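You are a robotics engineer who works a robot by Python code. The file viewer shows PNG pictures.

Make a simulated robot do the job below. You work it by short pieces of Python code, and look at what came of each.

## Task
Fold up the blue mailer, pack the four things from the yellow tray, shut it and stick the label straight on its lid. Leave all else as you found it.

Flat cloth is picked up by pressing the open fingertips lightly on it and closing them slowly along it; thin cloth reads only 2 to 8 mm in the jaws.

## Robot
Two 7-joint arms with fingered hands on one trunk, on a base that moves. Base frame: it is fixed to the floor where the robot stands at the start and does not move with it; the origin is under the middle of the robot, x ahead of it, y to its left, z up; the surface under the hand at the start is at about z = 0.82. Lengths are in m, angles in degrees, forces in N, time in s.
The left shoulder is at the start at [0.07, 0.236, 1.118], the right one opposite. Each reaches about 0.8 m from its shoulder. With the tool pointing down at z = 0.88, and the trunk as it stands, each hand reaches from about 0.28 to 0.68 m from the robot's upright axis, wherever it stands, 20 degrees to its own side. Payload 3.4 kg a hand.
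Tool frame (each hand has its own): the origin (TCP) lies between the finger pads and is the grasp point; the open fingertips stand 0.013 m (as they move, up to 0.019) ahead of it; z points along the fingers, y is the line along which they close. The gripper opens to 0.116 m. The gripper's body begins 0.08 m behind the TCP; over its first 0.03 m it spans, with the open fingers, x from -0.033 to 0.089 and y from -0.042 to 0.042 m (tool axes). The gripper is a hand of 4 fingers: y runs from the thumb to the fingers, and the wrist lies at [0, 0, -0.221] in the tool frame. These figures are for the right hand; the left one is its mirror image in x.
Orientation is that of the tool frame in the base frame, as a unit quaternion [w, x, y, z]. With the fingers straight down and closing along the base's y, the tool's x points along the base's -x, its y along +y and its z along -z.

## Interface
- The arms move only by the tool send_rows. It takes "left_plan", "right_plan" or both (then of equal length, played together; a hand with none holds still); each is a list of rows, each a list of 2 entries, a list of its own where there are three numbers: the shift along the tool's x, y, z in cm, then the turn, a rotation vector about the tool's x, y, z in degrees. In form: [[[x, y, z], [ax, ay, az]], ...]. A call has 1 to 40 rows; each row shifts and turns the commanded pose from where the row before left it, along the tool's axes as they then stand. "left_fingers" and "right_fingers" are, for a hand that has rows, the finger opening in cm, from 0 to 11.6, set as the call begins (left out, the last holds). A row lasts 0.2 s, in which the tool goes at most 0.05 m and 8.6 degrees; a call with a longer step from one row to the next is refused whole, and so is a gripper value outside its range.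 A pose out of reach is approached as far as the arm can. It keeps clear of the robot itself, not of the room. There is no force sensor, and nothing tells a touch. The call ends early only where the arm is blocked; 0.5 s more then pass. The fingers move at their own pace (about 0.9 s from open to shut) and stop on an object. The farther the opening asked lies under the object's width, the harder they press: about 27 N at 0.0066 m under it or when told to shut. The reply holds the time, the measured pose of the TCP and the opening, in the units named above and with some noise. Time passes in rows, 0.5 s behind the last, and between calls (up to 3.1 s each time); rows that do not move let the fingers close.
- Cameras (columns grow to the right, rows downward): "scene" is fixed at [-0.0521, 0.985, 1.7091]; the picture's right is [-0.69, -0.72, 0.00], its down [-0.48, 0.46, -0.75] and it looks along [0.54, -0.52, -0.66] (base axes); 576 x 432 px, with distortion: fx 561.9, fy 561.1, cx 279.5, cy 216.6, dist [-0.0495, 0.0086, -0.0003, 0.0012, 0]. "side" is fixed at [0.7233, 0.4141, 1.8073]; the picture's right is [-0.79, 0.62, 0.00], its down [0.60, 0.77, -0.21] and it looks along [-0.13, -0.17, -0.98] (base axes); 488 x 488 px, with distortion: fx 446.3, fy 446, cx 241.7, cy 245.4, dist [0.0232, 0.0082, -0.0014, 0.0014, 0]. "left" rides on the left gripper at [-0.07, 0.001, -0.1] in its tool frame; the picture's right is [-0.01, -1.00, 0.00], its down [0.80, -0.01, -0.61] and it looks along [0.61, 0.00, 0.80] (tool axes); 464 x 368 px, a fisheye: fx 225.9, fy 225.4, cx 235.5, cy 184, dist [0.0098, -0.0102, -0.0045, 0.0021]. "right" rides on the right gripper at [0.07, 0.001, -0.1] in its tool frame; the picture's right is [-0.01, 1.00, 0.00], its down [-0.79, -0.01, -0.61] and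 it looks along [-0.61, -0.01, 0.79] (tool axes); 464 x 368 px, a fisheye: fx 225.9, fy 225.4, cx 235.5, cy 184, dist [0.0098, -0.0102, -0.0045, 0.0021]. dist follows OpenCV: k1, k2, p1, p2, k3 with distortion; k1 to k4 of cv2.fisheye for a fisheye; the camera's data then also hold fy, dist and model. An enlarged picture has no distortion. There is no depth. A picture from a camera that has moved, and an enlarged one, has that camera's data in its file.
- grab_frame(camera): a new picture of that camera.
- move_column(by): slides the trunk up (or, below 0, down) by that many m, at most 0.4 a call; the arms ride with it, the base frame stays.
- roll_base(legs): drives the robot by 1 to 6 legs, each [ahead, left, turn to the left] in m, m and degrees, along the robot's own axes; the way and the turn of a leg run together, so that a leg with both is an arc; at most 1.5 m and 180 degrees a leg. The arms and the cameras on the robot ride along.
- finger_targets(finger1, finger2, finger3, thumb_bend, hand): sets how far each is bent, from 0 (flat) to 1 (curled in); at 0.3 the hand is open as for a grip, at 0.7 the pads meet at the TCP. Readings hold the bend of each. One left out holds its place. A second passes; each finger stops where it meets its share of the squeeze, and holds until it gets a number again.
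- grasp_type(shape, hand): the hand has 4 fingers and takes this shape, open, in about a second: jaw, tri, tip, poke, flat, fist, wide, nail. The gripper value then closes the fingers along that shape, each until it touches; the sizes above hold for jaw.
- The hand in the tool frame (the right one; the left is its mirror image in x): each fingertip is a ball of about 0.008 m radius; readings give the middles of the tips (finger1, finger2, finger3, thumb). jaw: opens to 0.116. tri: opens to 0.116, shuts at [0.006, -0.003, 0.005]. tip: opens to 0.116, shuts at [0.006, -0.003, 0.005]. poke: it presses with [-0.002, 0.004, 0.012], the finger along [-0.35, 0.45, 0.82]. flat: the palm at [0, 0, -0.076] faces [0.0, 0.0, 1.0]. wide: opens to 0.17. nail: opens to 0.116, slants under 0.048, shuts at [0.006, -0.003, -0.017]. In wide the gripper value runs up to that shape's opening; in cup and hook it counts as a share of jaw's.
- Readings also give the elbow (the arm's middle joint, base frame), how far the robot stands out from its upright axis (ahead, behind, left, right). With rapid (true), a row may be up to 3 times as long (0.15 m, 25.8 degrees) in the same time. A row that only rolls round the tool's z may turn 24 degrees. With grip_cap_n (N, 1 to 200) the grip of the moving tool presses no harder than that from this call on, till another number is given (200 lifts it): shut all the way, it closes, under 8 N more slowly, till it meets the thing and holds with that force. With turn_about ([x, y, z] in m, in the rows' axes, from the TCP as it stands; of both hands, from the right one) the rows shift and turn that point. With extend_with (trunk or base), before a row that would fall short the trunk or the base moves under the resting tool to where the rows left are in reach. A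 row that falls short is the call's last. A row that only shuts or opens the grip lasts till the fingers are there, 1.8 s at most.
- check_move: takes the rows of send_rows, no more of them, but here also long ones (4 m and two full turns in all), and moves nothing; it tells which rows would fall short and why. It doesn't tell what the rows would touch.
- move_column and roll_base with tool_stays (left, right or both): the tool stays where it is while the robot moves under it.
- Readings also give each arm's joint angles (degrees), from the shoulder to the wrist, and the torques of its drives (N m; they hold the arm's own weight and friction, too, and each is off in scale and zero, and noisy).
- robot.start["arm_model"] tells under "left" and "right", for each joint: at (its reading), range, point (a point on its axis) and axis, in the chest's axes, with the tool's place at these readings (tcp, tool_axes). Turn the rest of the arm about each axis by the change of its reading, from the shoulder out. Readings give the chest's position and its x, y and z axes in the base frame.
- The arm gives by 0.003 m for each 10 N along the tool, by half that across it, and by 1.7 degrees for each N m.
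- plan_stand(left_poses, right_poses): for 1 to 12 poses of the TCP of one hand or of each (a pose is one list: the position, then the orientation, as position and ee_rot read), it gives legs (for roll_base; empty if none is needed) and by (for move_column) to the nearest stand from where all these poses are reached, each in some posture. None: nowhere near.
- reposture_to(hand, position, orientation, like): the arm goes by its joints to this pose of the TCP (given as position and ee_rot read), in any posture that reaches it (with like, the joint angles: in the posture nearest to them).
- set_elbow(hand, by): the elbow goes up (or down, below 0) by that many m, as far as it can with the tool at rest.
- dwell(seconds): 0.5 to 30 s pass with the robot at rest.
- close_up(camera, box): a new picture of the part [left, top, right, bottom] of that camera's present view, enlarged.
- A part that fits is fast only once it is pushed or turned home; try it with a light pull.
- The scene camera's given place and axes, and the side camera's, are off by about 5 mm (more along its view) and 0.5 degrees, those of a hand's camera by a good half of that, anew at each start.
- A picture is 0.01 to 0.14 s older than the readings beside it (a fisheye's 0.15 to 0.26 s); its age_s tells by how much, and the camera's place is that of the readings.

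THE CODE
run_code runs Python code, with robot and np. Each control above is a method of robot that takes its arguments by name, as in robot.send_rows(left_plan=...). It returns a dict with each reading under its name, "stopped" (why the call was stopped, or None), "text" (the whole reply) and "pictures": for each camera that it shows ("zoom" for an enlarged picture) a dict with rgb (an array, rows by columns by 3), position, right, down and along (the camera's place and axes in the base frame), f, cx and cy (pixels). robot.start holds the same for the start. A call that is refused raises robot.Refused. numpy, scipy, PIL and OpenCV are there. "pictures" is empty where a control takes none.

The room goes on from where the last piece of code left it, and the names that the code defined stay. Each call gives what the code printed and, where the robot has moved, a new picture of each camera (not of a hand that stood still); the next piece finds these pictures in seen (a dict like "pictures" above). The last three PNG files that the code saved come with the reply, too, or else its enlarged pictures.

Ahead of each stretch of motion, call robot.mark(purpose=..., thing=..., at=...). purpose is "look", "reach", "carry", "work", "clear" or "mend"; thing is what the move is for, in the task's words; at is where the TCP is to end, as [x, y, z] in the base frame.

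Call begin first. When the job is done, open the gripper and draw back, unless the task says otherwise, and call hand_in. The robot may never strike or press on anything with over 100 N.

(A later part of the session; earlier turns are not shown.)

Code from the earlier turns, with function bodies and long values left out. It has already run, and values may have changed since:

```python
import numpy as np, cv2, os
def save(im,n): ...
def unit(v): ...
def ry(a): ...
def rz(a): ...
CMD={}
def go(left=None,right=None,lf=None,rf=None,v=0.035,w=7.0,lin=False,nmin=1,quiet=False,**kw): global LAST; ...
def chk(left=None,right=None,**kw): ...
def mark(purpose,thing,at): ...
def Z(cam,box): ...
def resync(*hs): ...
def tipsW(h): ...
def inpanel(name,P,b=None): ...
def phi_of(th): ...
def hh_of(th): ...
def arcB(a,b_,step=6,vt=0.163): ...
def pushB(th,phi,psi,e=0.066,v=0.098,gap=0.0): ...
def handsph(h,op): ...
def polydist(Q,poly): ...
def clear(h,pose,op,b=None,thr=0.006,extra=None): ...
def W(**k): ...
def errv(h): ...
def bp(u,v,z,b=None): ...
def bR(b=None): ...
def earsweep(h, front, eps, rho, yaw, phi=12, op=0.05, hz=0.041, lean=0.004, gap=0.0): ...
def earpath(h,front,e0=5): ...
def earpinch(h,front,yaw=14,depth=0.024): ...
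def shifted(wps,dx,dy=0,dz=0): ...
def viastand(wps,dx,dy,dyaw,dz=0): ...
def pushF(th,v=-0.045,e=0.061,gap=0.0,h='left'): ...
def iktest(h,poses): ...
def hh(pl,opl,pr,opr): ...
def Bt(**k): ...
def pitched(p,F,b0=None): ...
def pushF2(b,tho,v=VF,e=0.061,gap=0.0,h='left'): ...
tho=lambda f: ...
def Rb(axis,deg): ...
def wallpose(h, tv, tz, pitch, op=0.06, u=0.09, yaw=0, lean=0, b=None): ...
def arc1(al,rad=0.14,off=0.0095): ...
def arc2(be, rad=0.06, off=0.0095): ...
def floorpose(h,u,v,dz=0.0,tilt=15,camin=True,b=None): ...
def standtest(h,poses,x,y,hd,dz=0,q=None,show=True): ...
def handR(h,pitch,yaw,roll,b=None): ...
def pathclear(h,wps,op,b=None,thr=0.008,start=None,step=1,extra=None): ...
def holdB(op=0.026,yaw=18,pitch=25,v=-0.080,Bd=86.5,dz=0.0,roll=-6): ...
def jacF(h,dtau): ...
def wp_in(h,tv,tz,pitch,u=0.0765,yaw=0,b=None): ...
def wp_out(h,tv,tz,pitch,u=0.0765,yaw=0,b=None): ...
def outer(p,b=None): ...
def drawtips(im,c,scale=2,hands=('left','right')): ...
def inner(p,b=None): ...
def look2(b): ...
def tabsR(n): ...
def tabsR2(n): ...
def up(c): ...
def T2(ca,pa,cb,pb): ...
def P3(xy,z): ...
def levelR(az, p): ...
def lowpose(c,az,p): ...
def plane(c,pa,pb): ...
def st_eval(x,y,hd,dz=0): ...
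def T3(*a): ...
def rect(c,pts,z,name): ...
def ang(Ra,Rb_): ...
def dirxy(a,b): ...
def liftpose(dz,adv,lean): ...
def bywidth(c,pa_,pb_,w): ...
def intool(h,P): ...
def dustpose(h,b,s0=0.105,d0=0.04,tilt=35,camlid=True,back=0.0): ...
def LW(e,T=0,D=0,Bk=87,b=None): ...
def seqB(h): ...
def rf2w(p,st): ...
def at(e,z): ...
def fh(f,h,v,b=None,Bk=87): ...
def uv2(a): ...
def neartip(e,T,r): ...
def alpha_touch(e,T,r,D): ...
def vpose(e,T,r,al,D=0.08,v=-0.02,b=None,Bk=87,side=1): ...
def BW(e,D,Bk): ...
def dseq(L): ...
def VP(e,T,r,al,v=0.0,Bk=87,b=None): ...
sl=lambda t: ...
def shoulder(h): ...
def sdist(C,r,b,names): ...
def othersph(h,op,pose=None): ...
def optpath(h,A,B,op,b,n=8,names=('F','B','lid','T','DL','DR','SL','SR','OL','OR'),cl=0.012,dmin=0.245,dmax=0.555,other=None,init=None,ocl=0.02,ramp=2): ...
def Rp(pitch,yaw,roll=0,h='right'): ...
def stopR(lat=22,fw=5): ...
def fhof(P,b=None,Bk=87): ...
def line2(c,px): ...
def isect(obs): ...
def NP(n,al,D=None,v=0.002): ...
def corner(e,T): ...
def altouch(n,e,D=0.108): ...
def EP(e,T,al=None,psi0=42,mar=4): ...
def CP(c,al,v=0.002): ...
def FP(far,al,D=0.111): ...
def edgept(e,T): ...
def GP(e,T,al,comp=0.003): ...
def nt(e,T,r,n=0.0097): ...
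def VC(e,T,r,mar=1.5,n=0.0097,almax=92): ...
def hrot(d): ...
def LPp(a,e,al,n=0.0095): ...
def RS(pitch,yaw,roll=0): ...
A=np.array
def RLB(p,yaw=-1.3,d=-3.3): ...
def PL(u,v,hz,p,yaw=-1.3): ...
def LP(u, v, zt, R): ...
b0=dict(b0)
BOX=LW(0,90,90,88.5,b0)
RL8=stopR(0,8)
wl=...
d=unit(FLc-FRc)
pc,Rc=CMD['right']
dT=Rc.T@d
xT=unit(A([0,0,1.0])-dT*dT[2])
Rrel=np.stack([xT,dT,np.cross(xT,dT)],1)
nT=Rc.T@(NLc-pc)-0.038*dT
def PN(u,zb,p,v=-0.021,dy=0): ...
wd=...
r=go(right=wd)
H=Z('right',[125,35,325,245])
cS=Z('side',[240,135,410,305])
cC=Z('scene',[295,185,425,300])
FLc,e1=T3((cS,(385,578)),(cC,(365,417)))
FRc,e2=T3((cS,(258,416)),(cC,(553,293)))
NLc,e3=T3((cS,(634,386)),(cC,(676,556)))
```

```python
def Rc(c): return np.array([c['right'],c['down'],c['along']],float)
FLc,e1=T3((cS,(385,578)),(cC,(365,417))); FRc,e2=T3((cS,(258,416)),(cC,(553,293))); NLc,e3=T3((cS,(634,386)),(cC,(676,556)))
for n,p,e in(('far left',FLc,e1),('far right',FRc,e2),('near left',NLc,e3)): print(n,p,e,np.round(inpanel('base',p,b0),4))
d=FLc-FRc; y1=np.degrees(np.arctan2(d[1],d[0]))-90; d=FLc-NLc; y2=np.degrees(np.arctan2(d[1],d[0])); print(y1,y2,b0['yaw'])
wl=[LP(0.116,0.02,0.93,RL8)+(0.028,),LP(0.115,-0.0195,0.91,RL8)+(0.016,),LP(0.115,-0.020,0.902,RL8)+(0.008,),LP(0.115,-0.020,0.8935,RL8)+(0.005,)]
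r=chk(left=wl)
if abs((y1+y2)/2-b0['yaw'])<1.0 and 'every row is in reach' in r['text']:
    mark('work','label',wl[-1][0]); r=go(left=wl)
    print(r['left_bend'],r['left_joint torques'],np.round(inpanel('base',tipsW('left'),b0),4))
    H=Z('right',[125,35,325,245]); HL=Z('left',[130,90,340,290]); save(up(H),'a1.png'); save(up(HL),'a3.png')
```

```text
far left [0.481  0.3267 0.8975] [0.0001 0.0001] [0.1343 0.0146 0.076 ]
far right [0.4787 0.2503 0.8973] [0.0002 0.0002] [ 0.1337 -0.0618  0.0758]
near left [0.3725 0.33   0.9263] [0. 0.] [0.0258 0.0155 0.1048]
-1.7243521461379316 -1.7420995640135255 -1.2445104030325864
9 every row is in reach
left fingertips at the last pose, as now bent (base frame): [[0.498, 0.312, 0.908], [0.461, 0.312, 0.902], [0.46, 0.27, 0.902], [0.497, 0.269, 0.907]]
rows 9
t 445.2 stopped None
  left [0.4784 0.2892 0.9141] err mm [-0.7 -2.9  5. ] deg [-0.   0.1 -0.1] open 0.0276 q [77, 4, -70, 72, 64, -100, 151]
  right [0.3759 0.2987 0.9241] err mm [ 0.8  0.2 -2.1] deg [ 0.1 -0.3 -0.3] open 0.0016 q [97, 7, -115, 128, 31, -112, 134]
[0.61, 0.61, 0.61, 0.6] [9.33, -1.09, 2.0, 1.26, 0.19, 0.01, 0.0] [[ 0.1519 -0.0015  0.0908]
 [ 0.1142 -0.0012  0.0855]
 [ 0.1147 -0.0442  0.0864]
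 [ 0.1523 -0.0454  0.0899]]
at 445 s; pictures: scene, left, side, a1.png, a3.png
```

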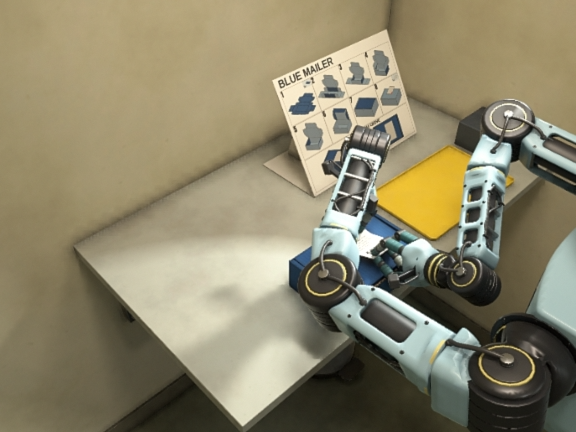

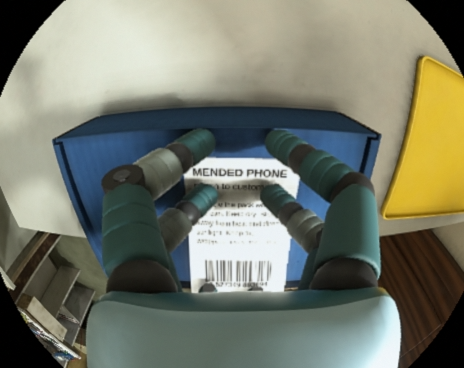

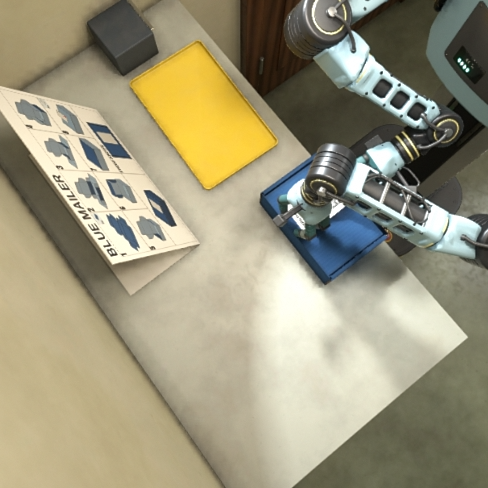

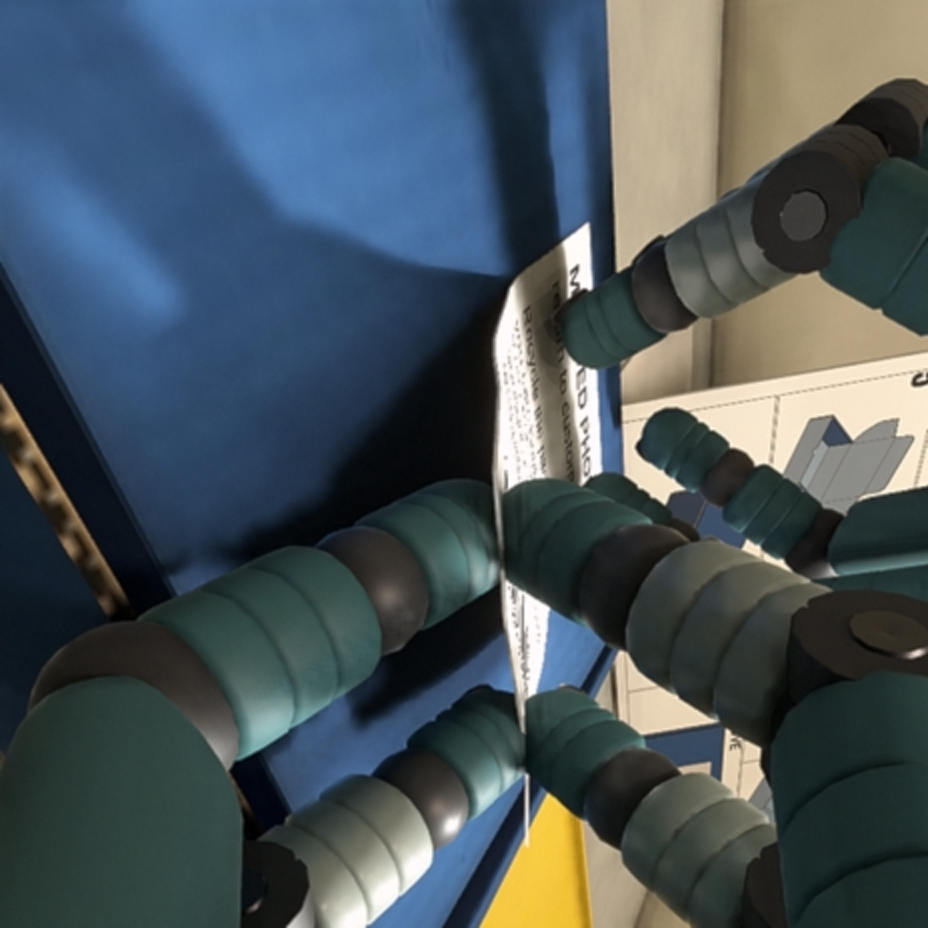

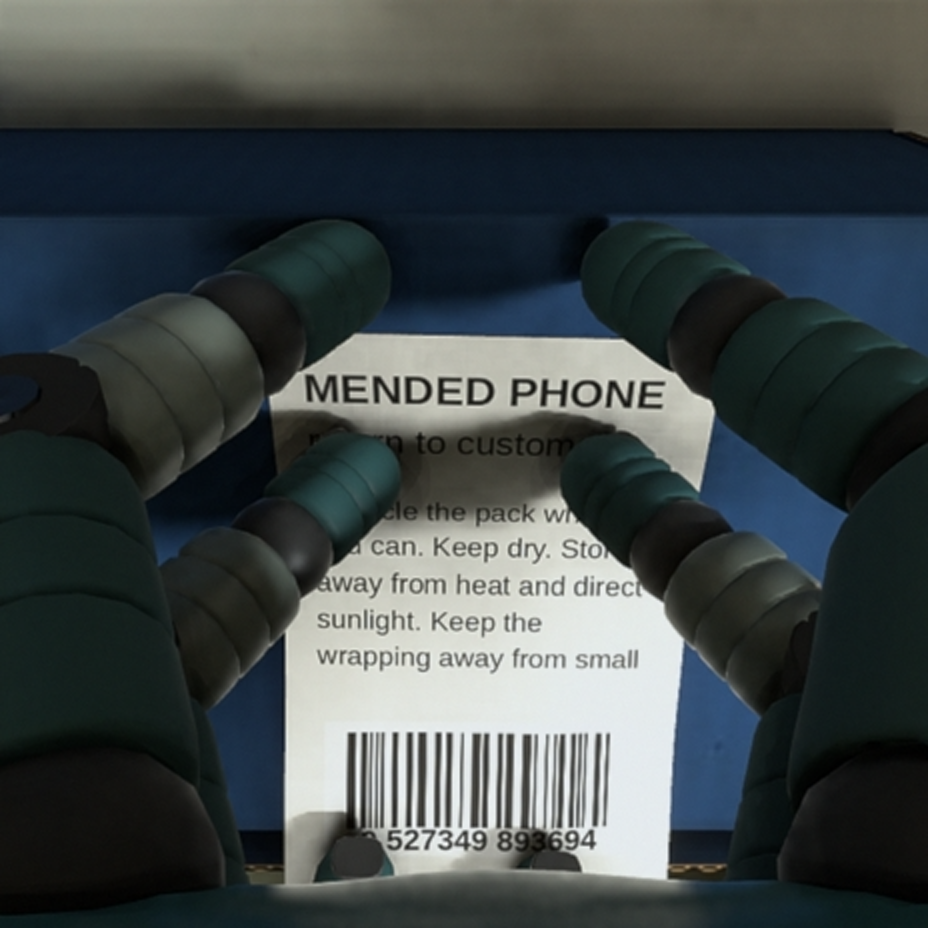

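```python
mark('clear','label',CMD['right'][0])
r=robot.finger_targets(finger1=0.5,finger2=0.5,hand='right'); LAST=r
print(r['right_bend'],r['right_opening'],r['right_position'],np.round(inpanel('base',tipsW('right'),b0),4))
H=Z('right',[125,35,325,245]); HL=Z('left',[130,110,340,310]); cC=Z('scene',[335,205,425,285]); save(up(H),'a1.png'); save(up(cC),'a2.png'); save(up(HL),'a3.png')
```

```text
[0.66, 0.65, 0.72, 0.68] 0.008 [0.3755, 0.2988, 0.9241] [[ 0.0431  0.0003  0.1141]
 [ 0.0359 -0.0356  0.1132]
 [ 0.0285 -0.0344  0.0951]
 [ 0.0308  0.0032  0.094 ]]
at 446 s; pictures: scene, right, side, a1.png, a2.png, a3.png
```

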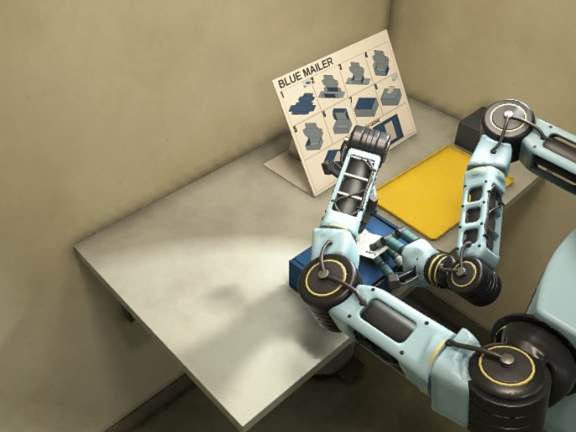

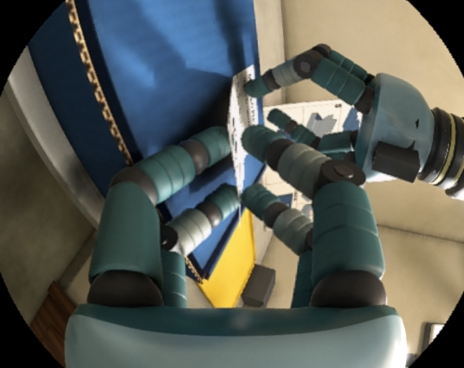

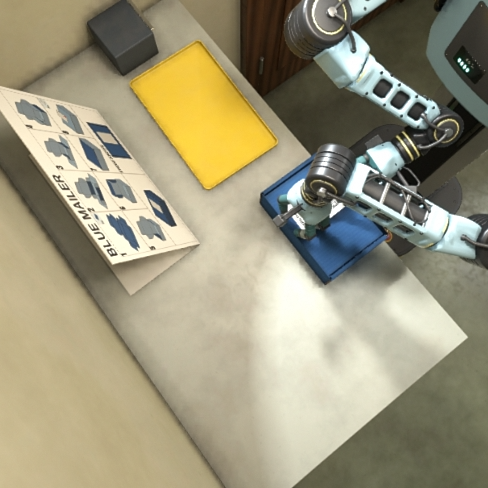

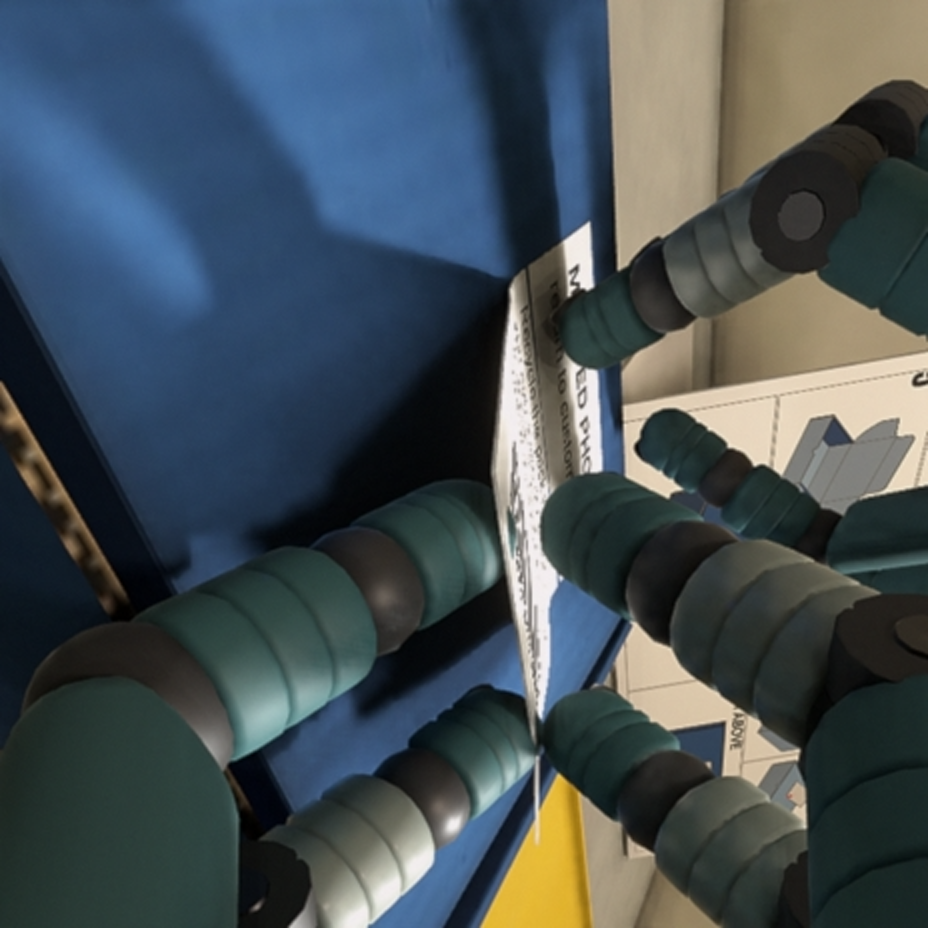

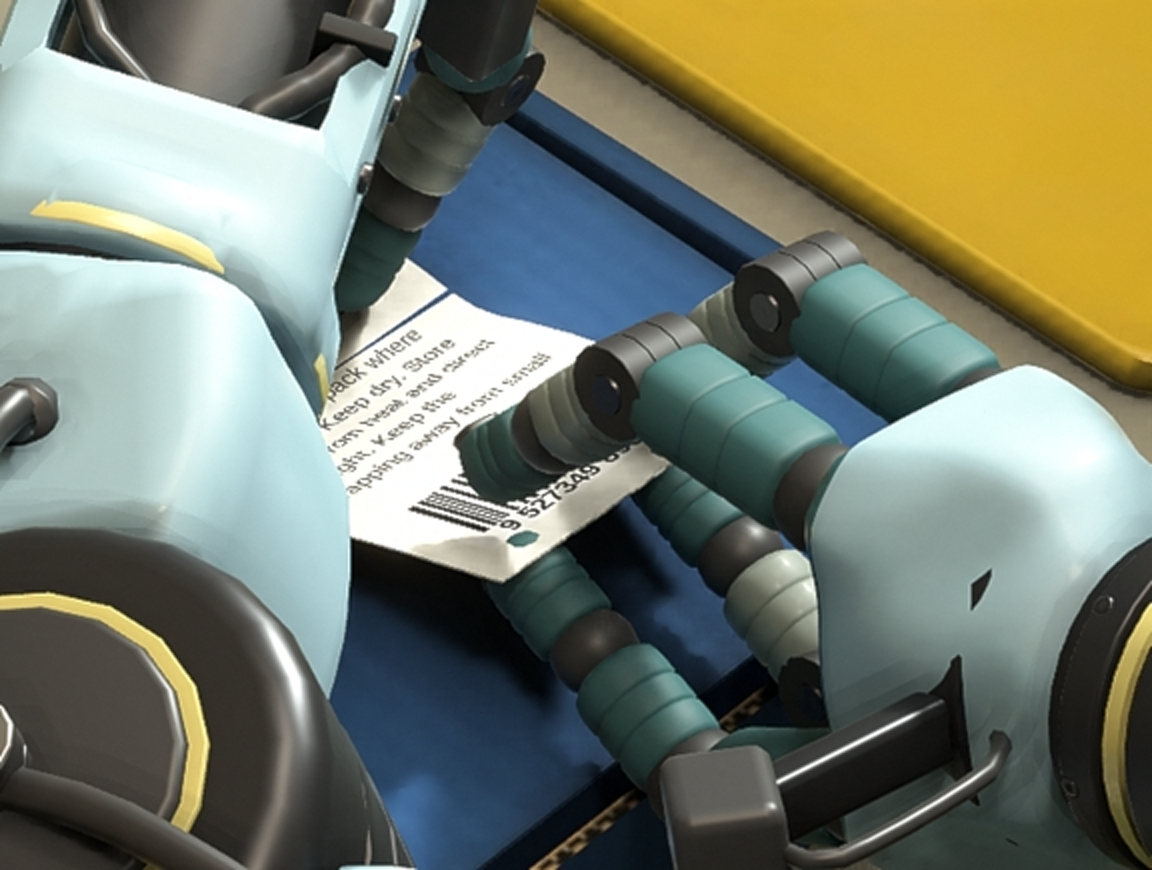

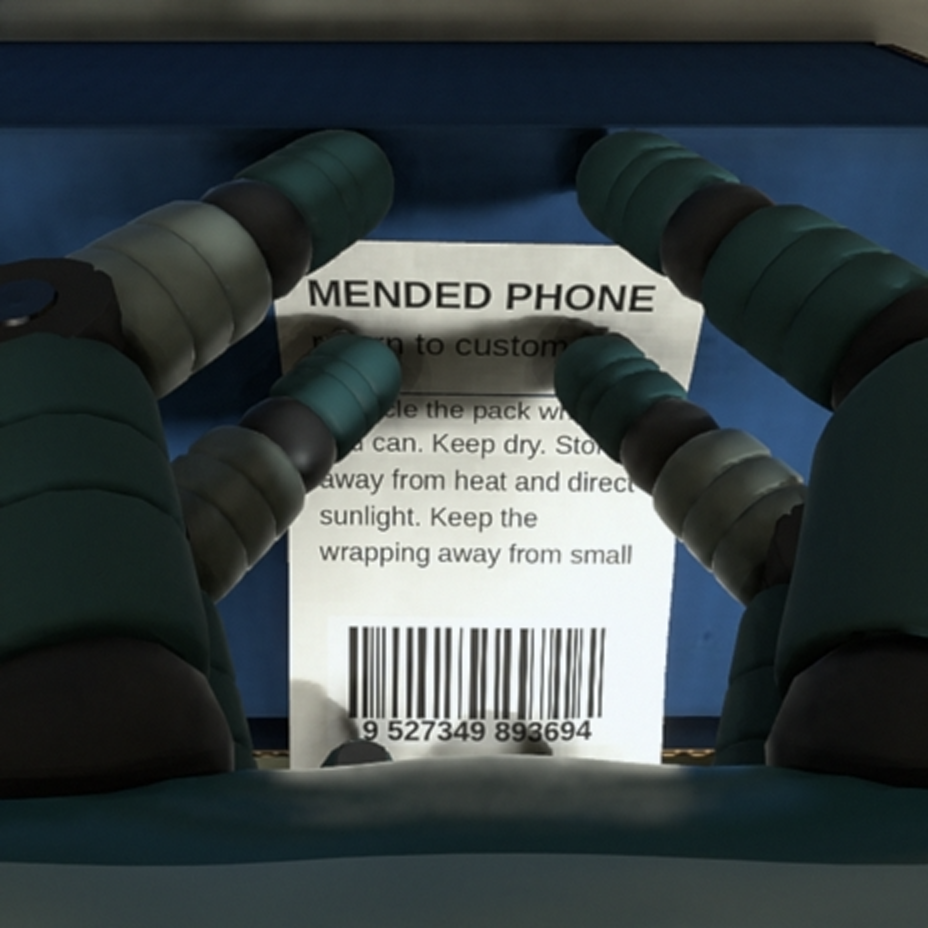

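```python
r=robot.dwell(seconds=1.5); LAST=r
print(r['time_s'],r['right_bend'],r['right_opening'],r['right_position'],np.round(inpanel('base',tipsW('right'),b0),4))
H=Z('right',[125,35,325,245]); HL=Z('left',[130,110,340,310]); cC=Z('scene',[335,205,425,285]); save(up(H),'a1.png'); save(up(cC),'a2.png')
```

```text
447.6 [0.55, 0.55, 0.72, 0.68] 0.0234 [0.3754, 0.2988, 0.9243] [[ 0.0501 -0.0011  0.1287]
 [ 0.0447 -0.0386  0.1262]
 [ 0.0284 -0.0343  0.0953]
 [ 0.0314  0.0026  0.0954]]
at 448 s; pictures: scene, right, side, a1.png, a2.png
```

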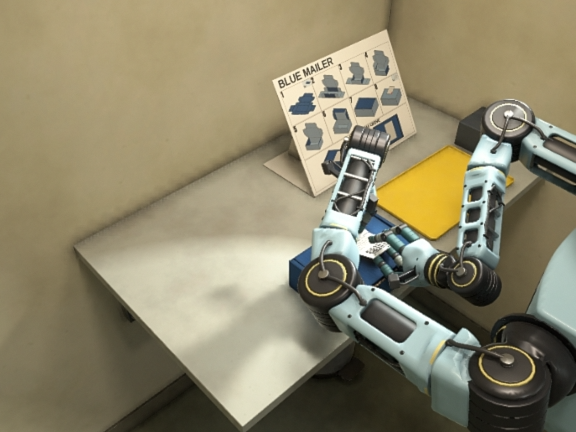

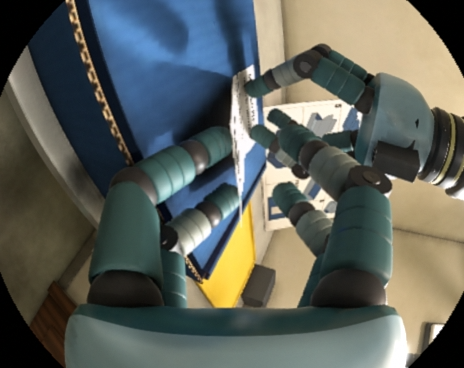

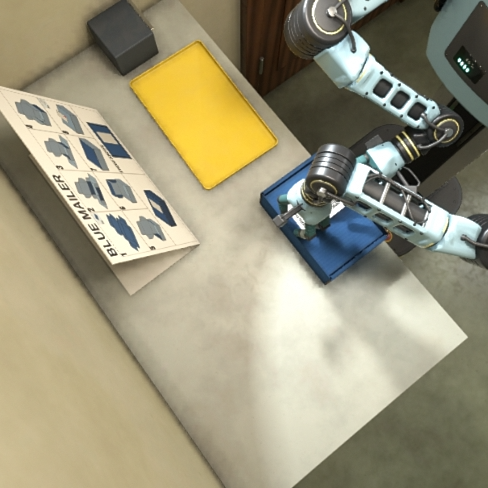

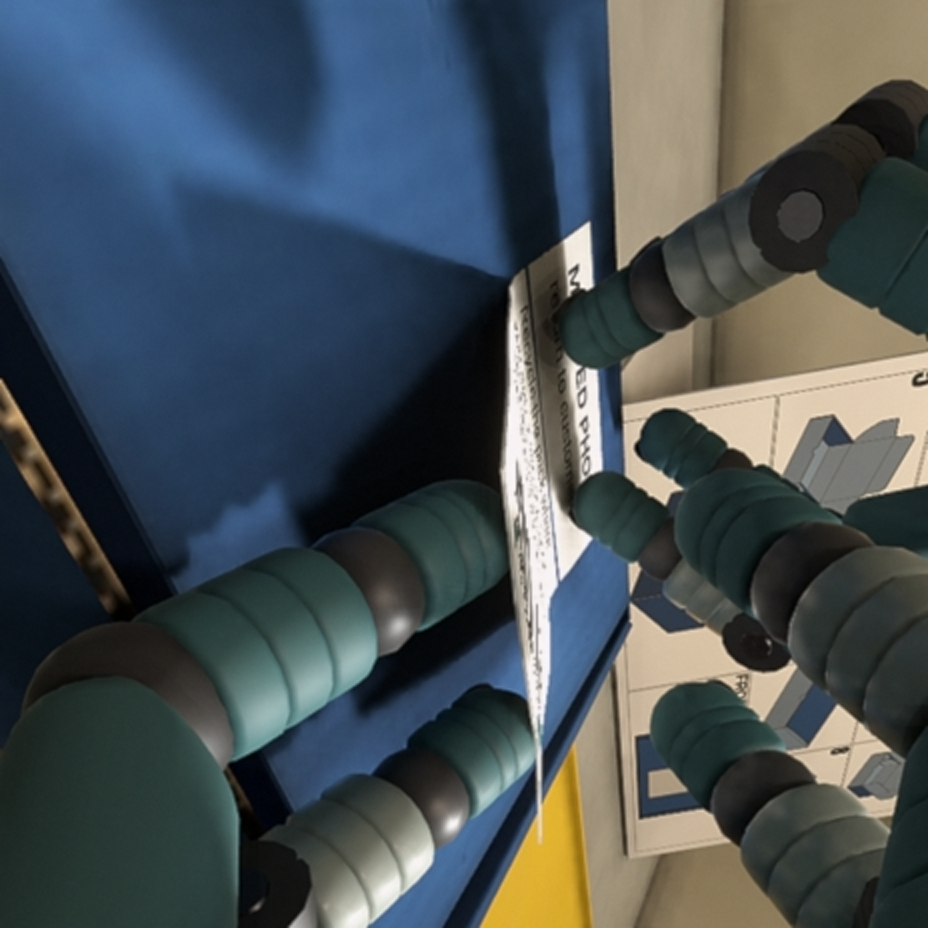

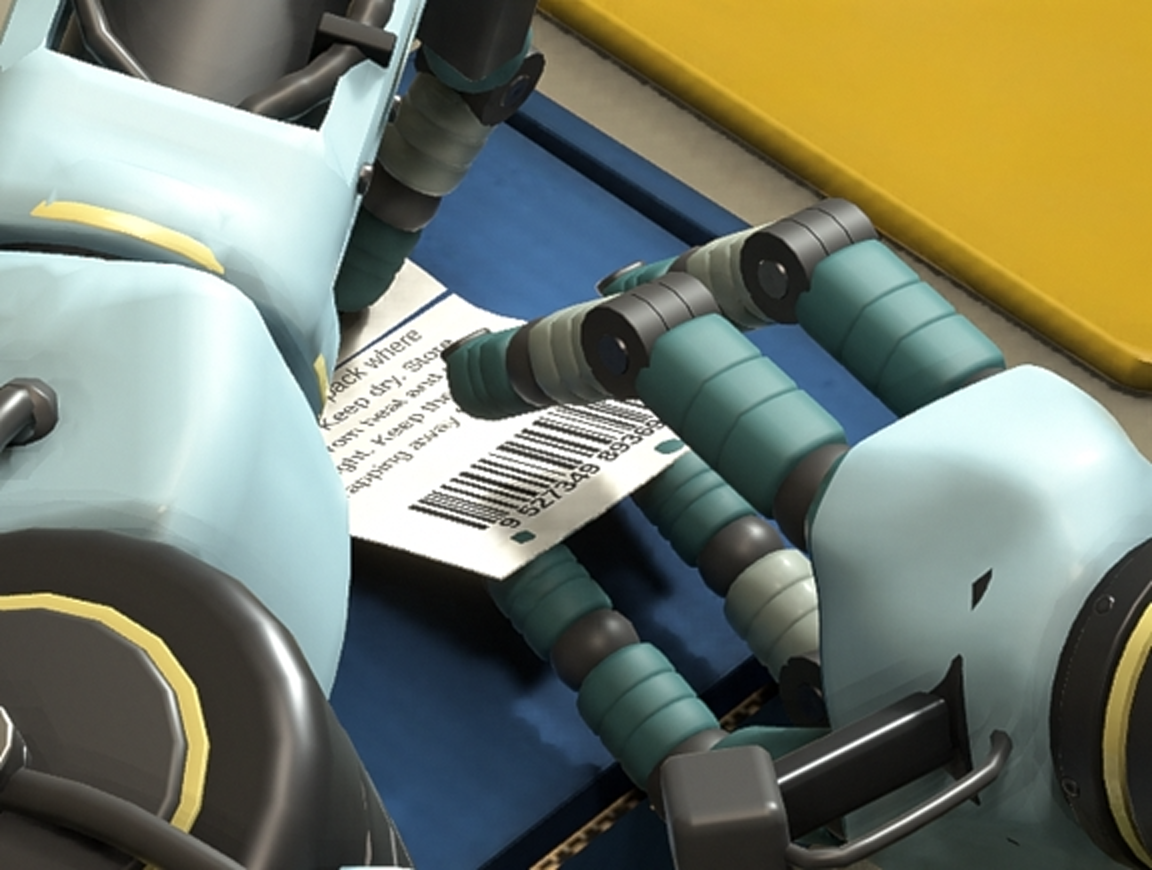

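```python
p0,R0=CMD['right']; ub=bR(b0)@A([1.0,0,0])
wr=[(p0-ub*0.008,R0,0.0027)]
mark('clear','label',wr[-1][0]); r=go(right=wr)
print(r['right_bend'],r['right_joint torques'],np.round(inpanel('base',tipsW('right'),b0),4))
H=Z('right',[125,35,325,245]); HL=Z('left',[130,110,340,310]); cC=Z('scene',[335,205,425,285]); save(up(H),'a1.png'); save(up(cC),'a2.png'); save(up(HL),'a3.png')
```

```text
rows 3
t 448.8 stopped None
  left [0.4784 0.2906 0.9134] err mm [-0.7 -1.5  4.3] deg [-0.   0.3 -0.2] open 0.0266 q [78, 4, -71, 72, 66, -100, 151]
  right [0.3681 0.2982 0.9249] err mm [ 0.9 -0.5 -1.3] deg [-0.1 -0.3 -0.3] open 0.0295 q [101, 4, -116, 128, 36, -111, 138]
[0.51, 0.52, 0.71, 0.68] [9.83, -0.19, 6.23, 0.75, -0.59, -0.39, 0.06] [[ 0.0447 -0.0018  0.1332]
 [ 0.0383 -0.0397  0.1311]
 [ 0.0211 -0.0351  0.096 ]
 [ 0.0256  0.0021  0.0939]]
at 449 s; pictures: scene, right, side, a1.png, a2.png, a3.png
```

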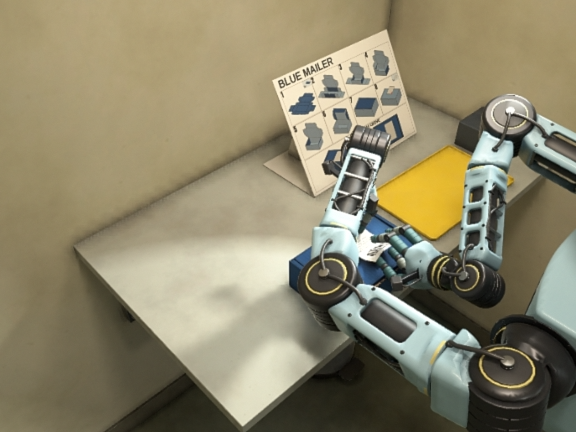

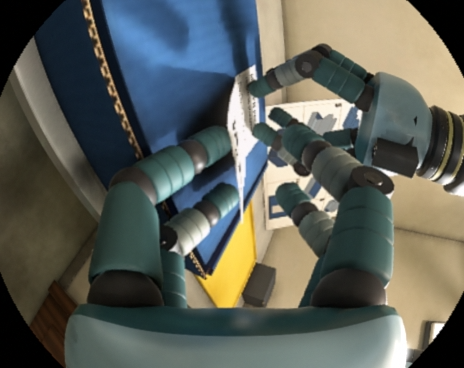

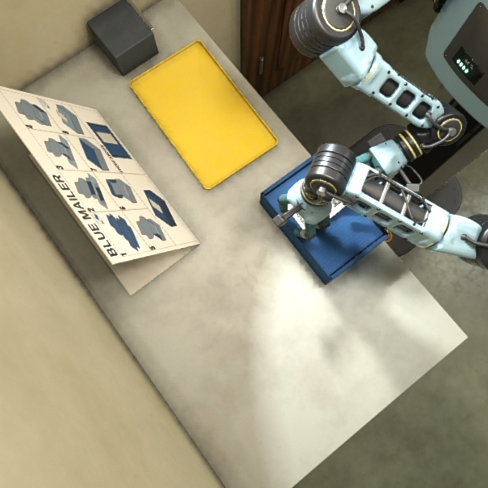

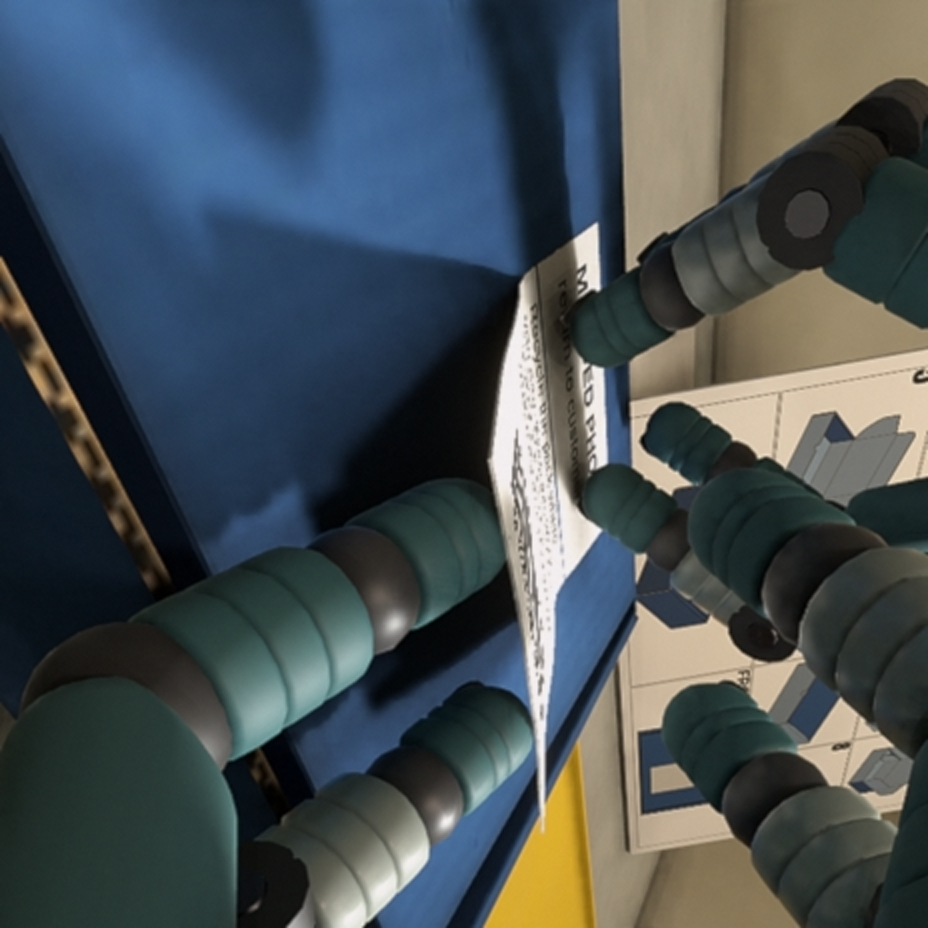

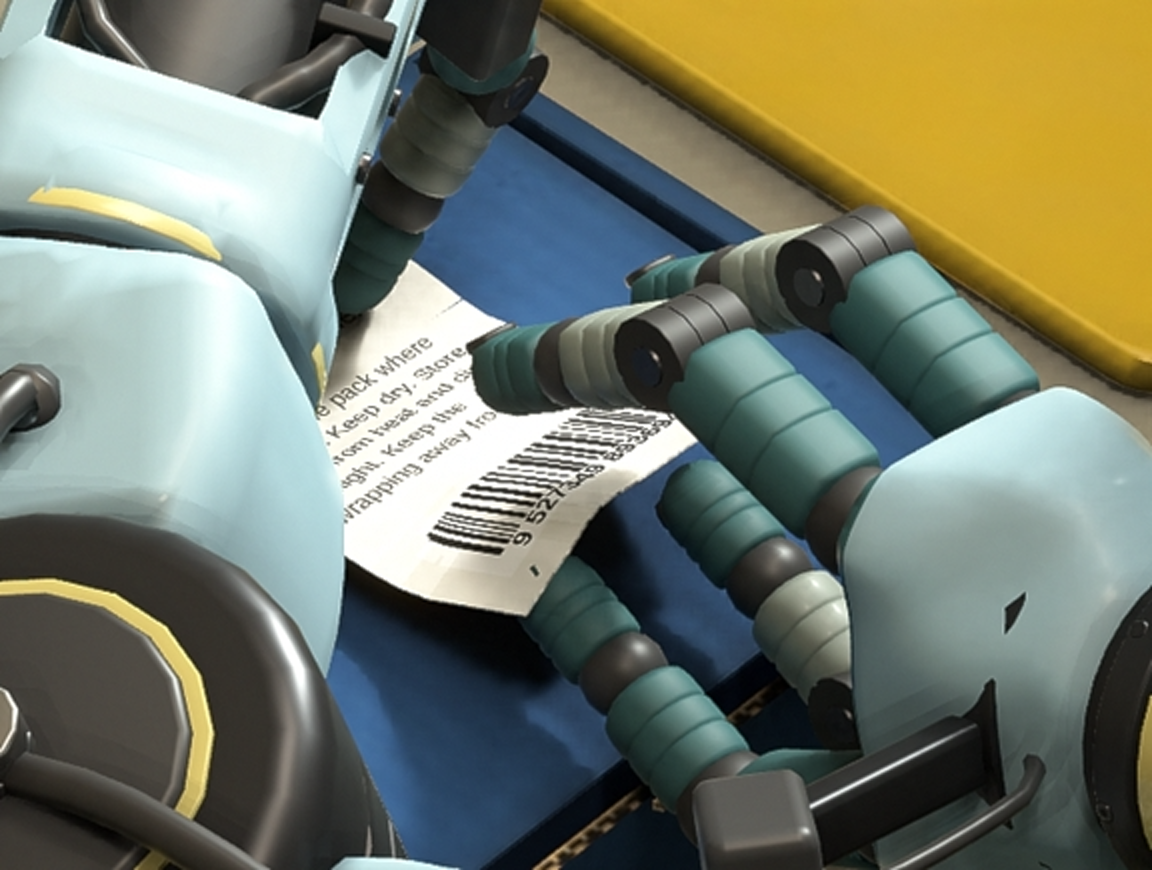

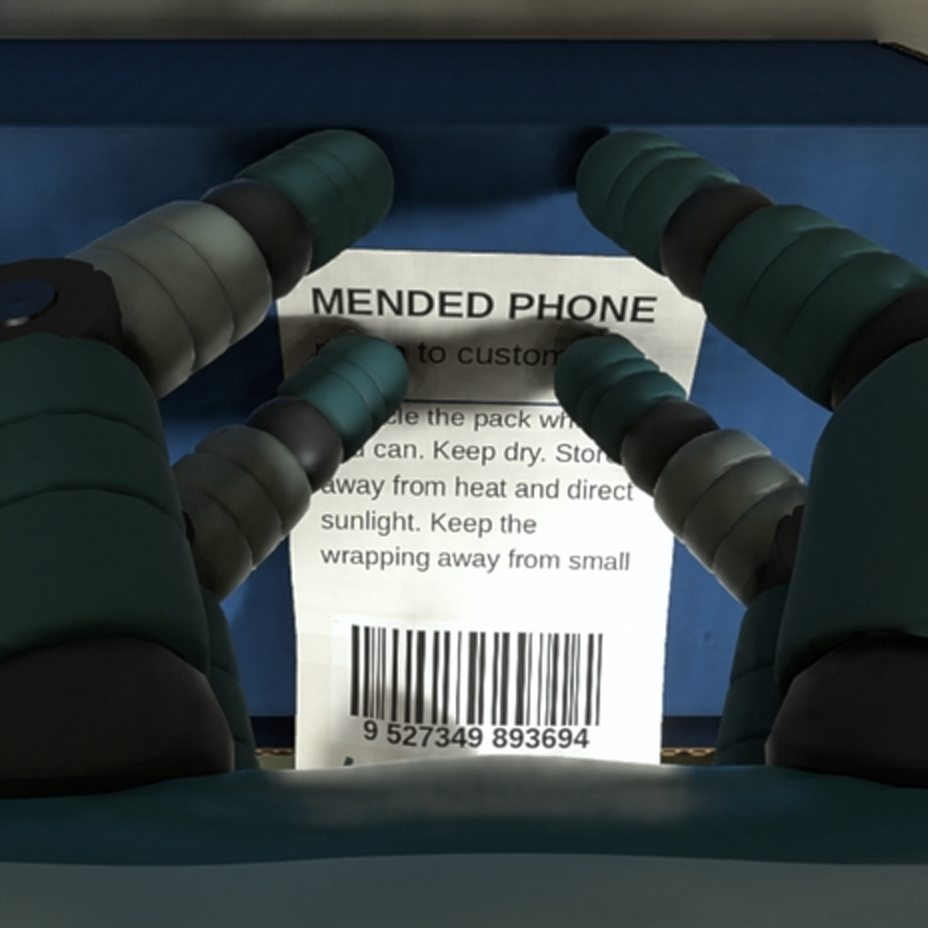

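```python
H=Z('right',[195,105,275,185]); cC=Z('scene',[355,235,400,275]); cS=Z('side',[305,170,375,240])
save(up(H),'a1.png'); save(up(cC),'a2.png'); save(up(cS),'a3.png')
print(LAST['right_fingertips'],LAST['right_joint torques'])
```

```text
[[0.0194, 0.0346, 0.0065], [-0.0191, 0.0343, 0.0057], [-0.0191, -0.005, 0.0043], [0.0182, -0.0093, 0.0051]] [9.83, -0.19, 6.23, 0.75, -0.59, -0.39, 0.06]
at 449 s; pictures: a1.png, a2.png, a3.png
```

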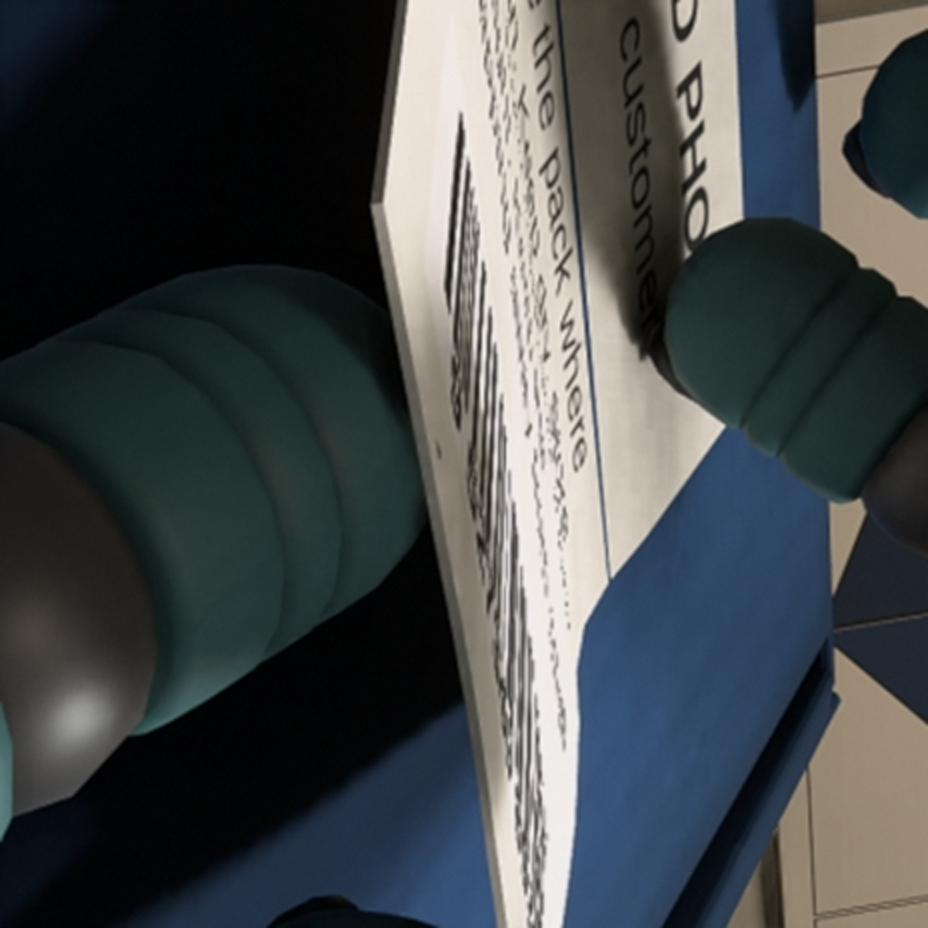

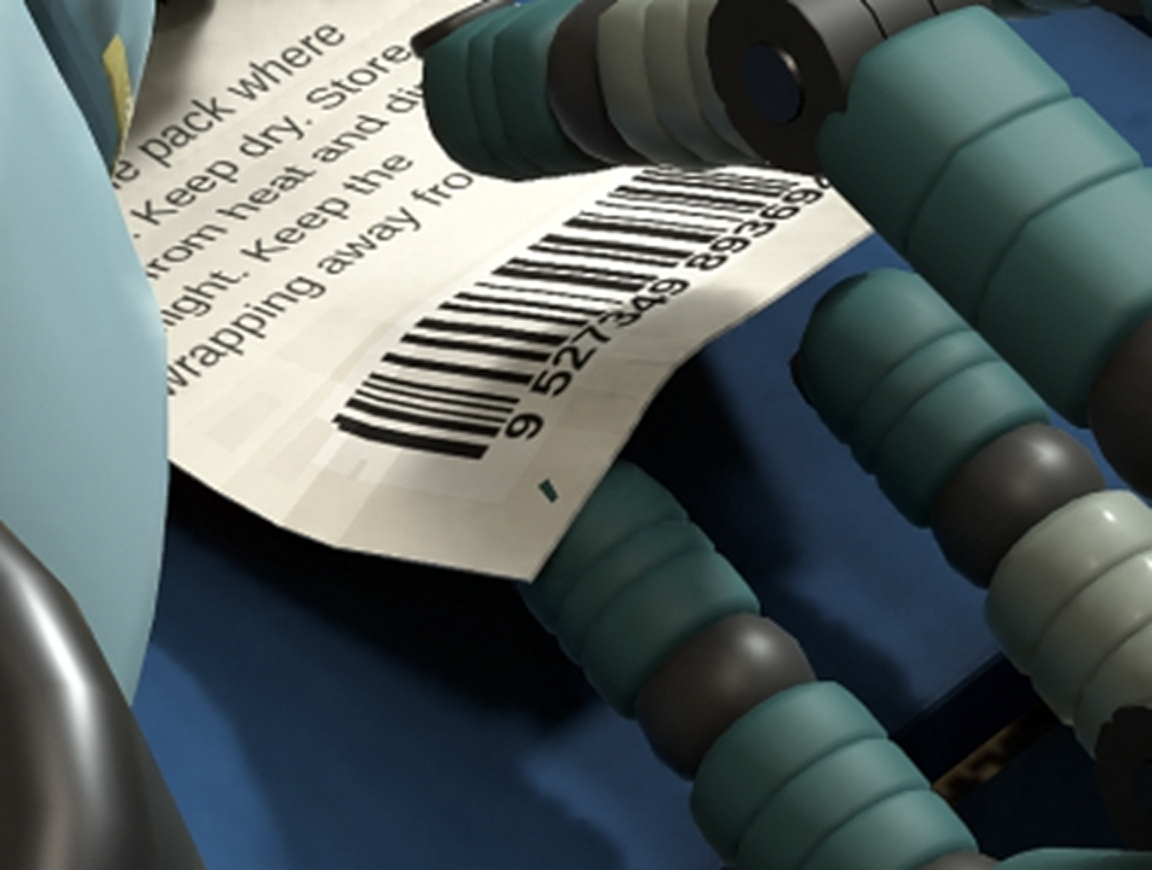

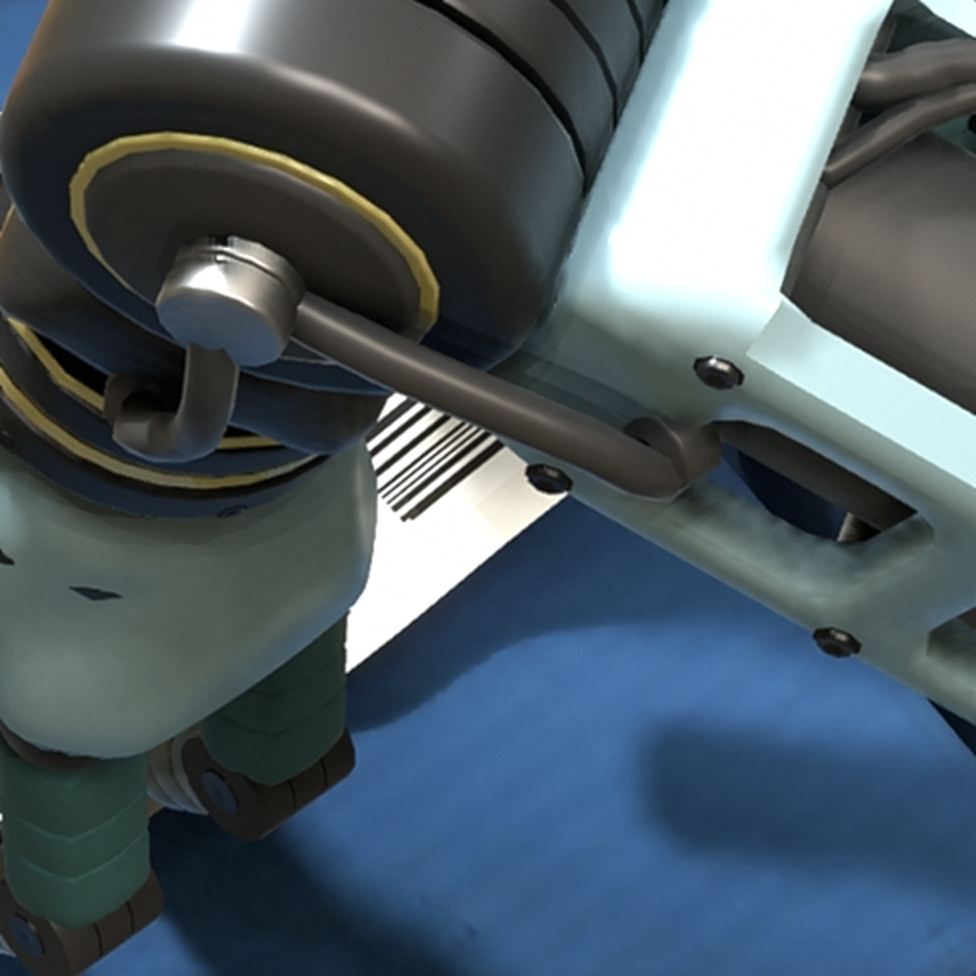

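```python
p0,R0=CMD['right']; pl0,Rl0=CMD['left']
wr=[(p0-ub*0.0005,R0,0.0005),(p0-ub*0.007,R0,0.0035)]
wl=[(pl0-A([0,0,0.0015]),Rl0,0.0015),(pl0-A([0,0,0.0017]),Rl0,0.0001)]
mark('clear','label',wr[-1][0]); r=go(right=wr,left=wl)
print(r['right_bend'],r['right_joint torques'],np.round(inpanel('base',tipsW('right'),b0),4))
H=Z('right',[125,35,325,245]); HL=Z('left',[130,110,340,310]); cC=Z('scene',[335,205,425,285]); save(up(H),'a1.png'); save(up(cC),'a2.png'); save(up(HL),'a3.png')
```

```text
rows 3
t 450.1 stopped None
  left [0.4784 0.2902 0.913 ] err mm [-0.7 -1.9  5.6] deg [ 0.1  0.4 -0.2] open 0.0271 q [78, 4, -71, 72, 66, -100, 151]
  right [0.3615 0.2976 0.9251] err mm [ 1.3 -1.2 -1.1] deg [-0.  -0.3 -0.4] open 0.0299 q [101, 3, -117, 129, 36, -112, 140]
[0.51, 0.51, 0.71, 0.68] [9.72, 0.13, 6.39, 1.33, -0.61, -0.31, 0.06] [[ 0.0382 -0.0026  0.1334]
 [ 0.0318 -0.0405  0.133 ]
 [ 0.0145 -0.0359  0.0962]
 [ 0.0167  0.0013  0.0937]]
at 450 s; pictures: scene, right, side, a1.png, a2.png, a3.png
```

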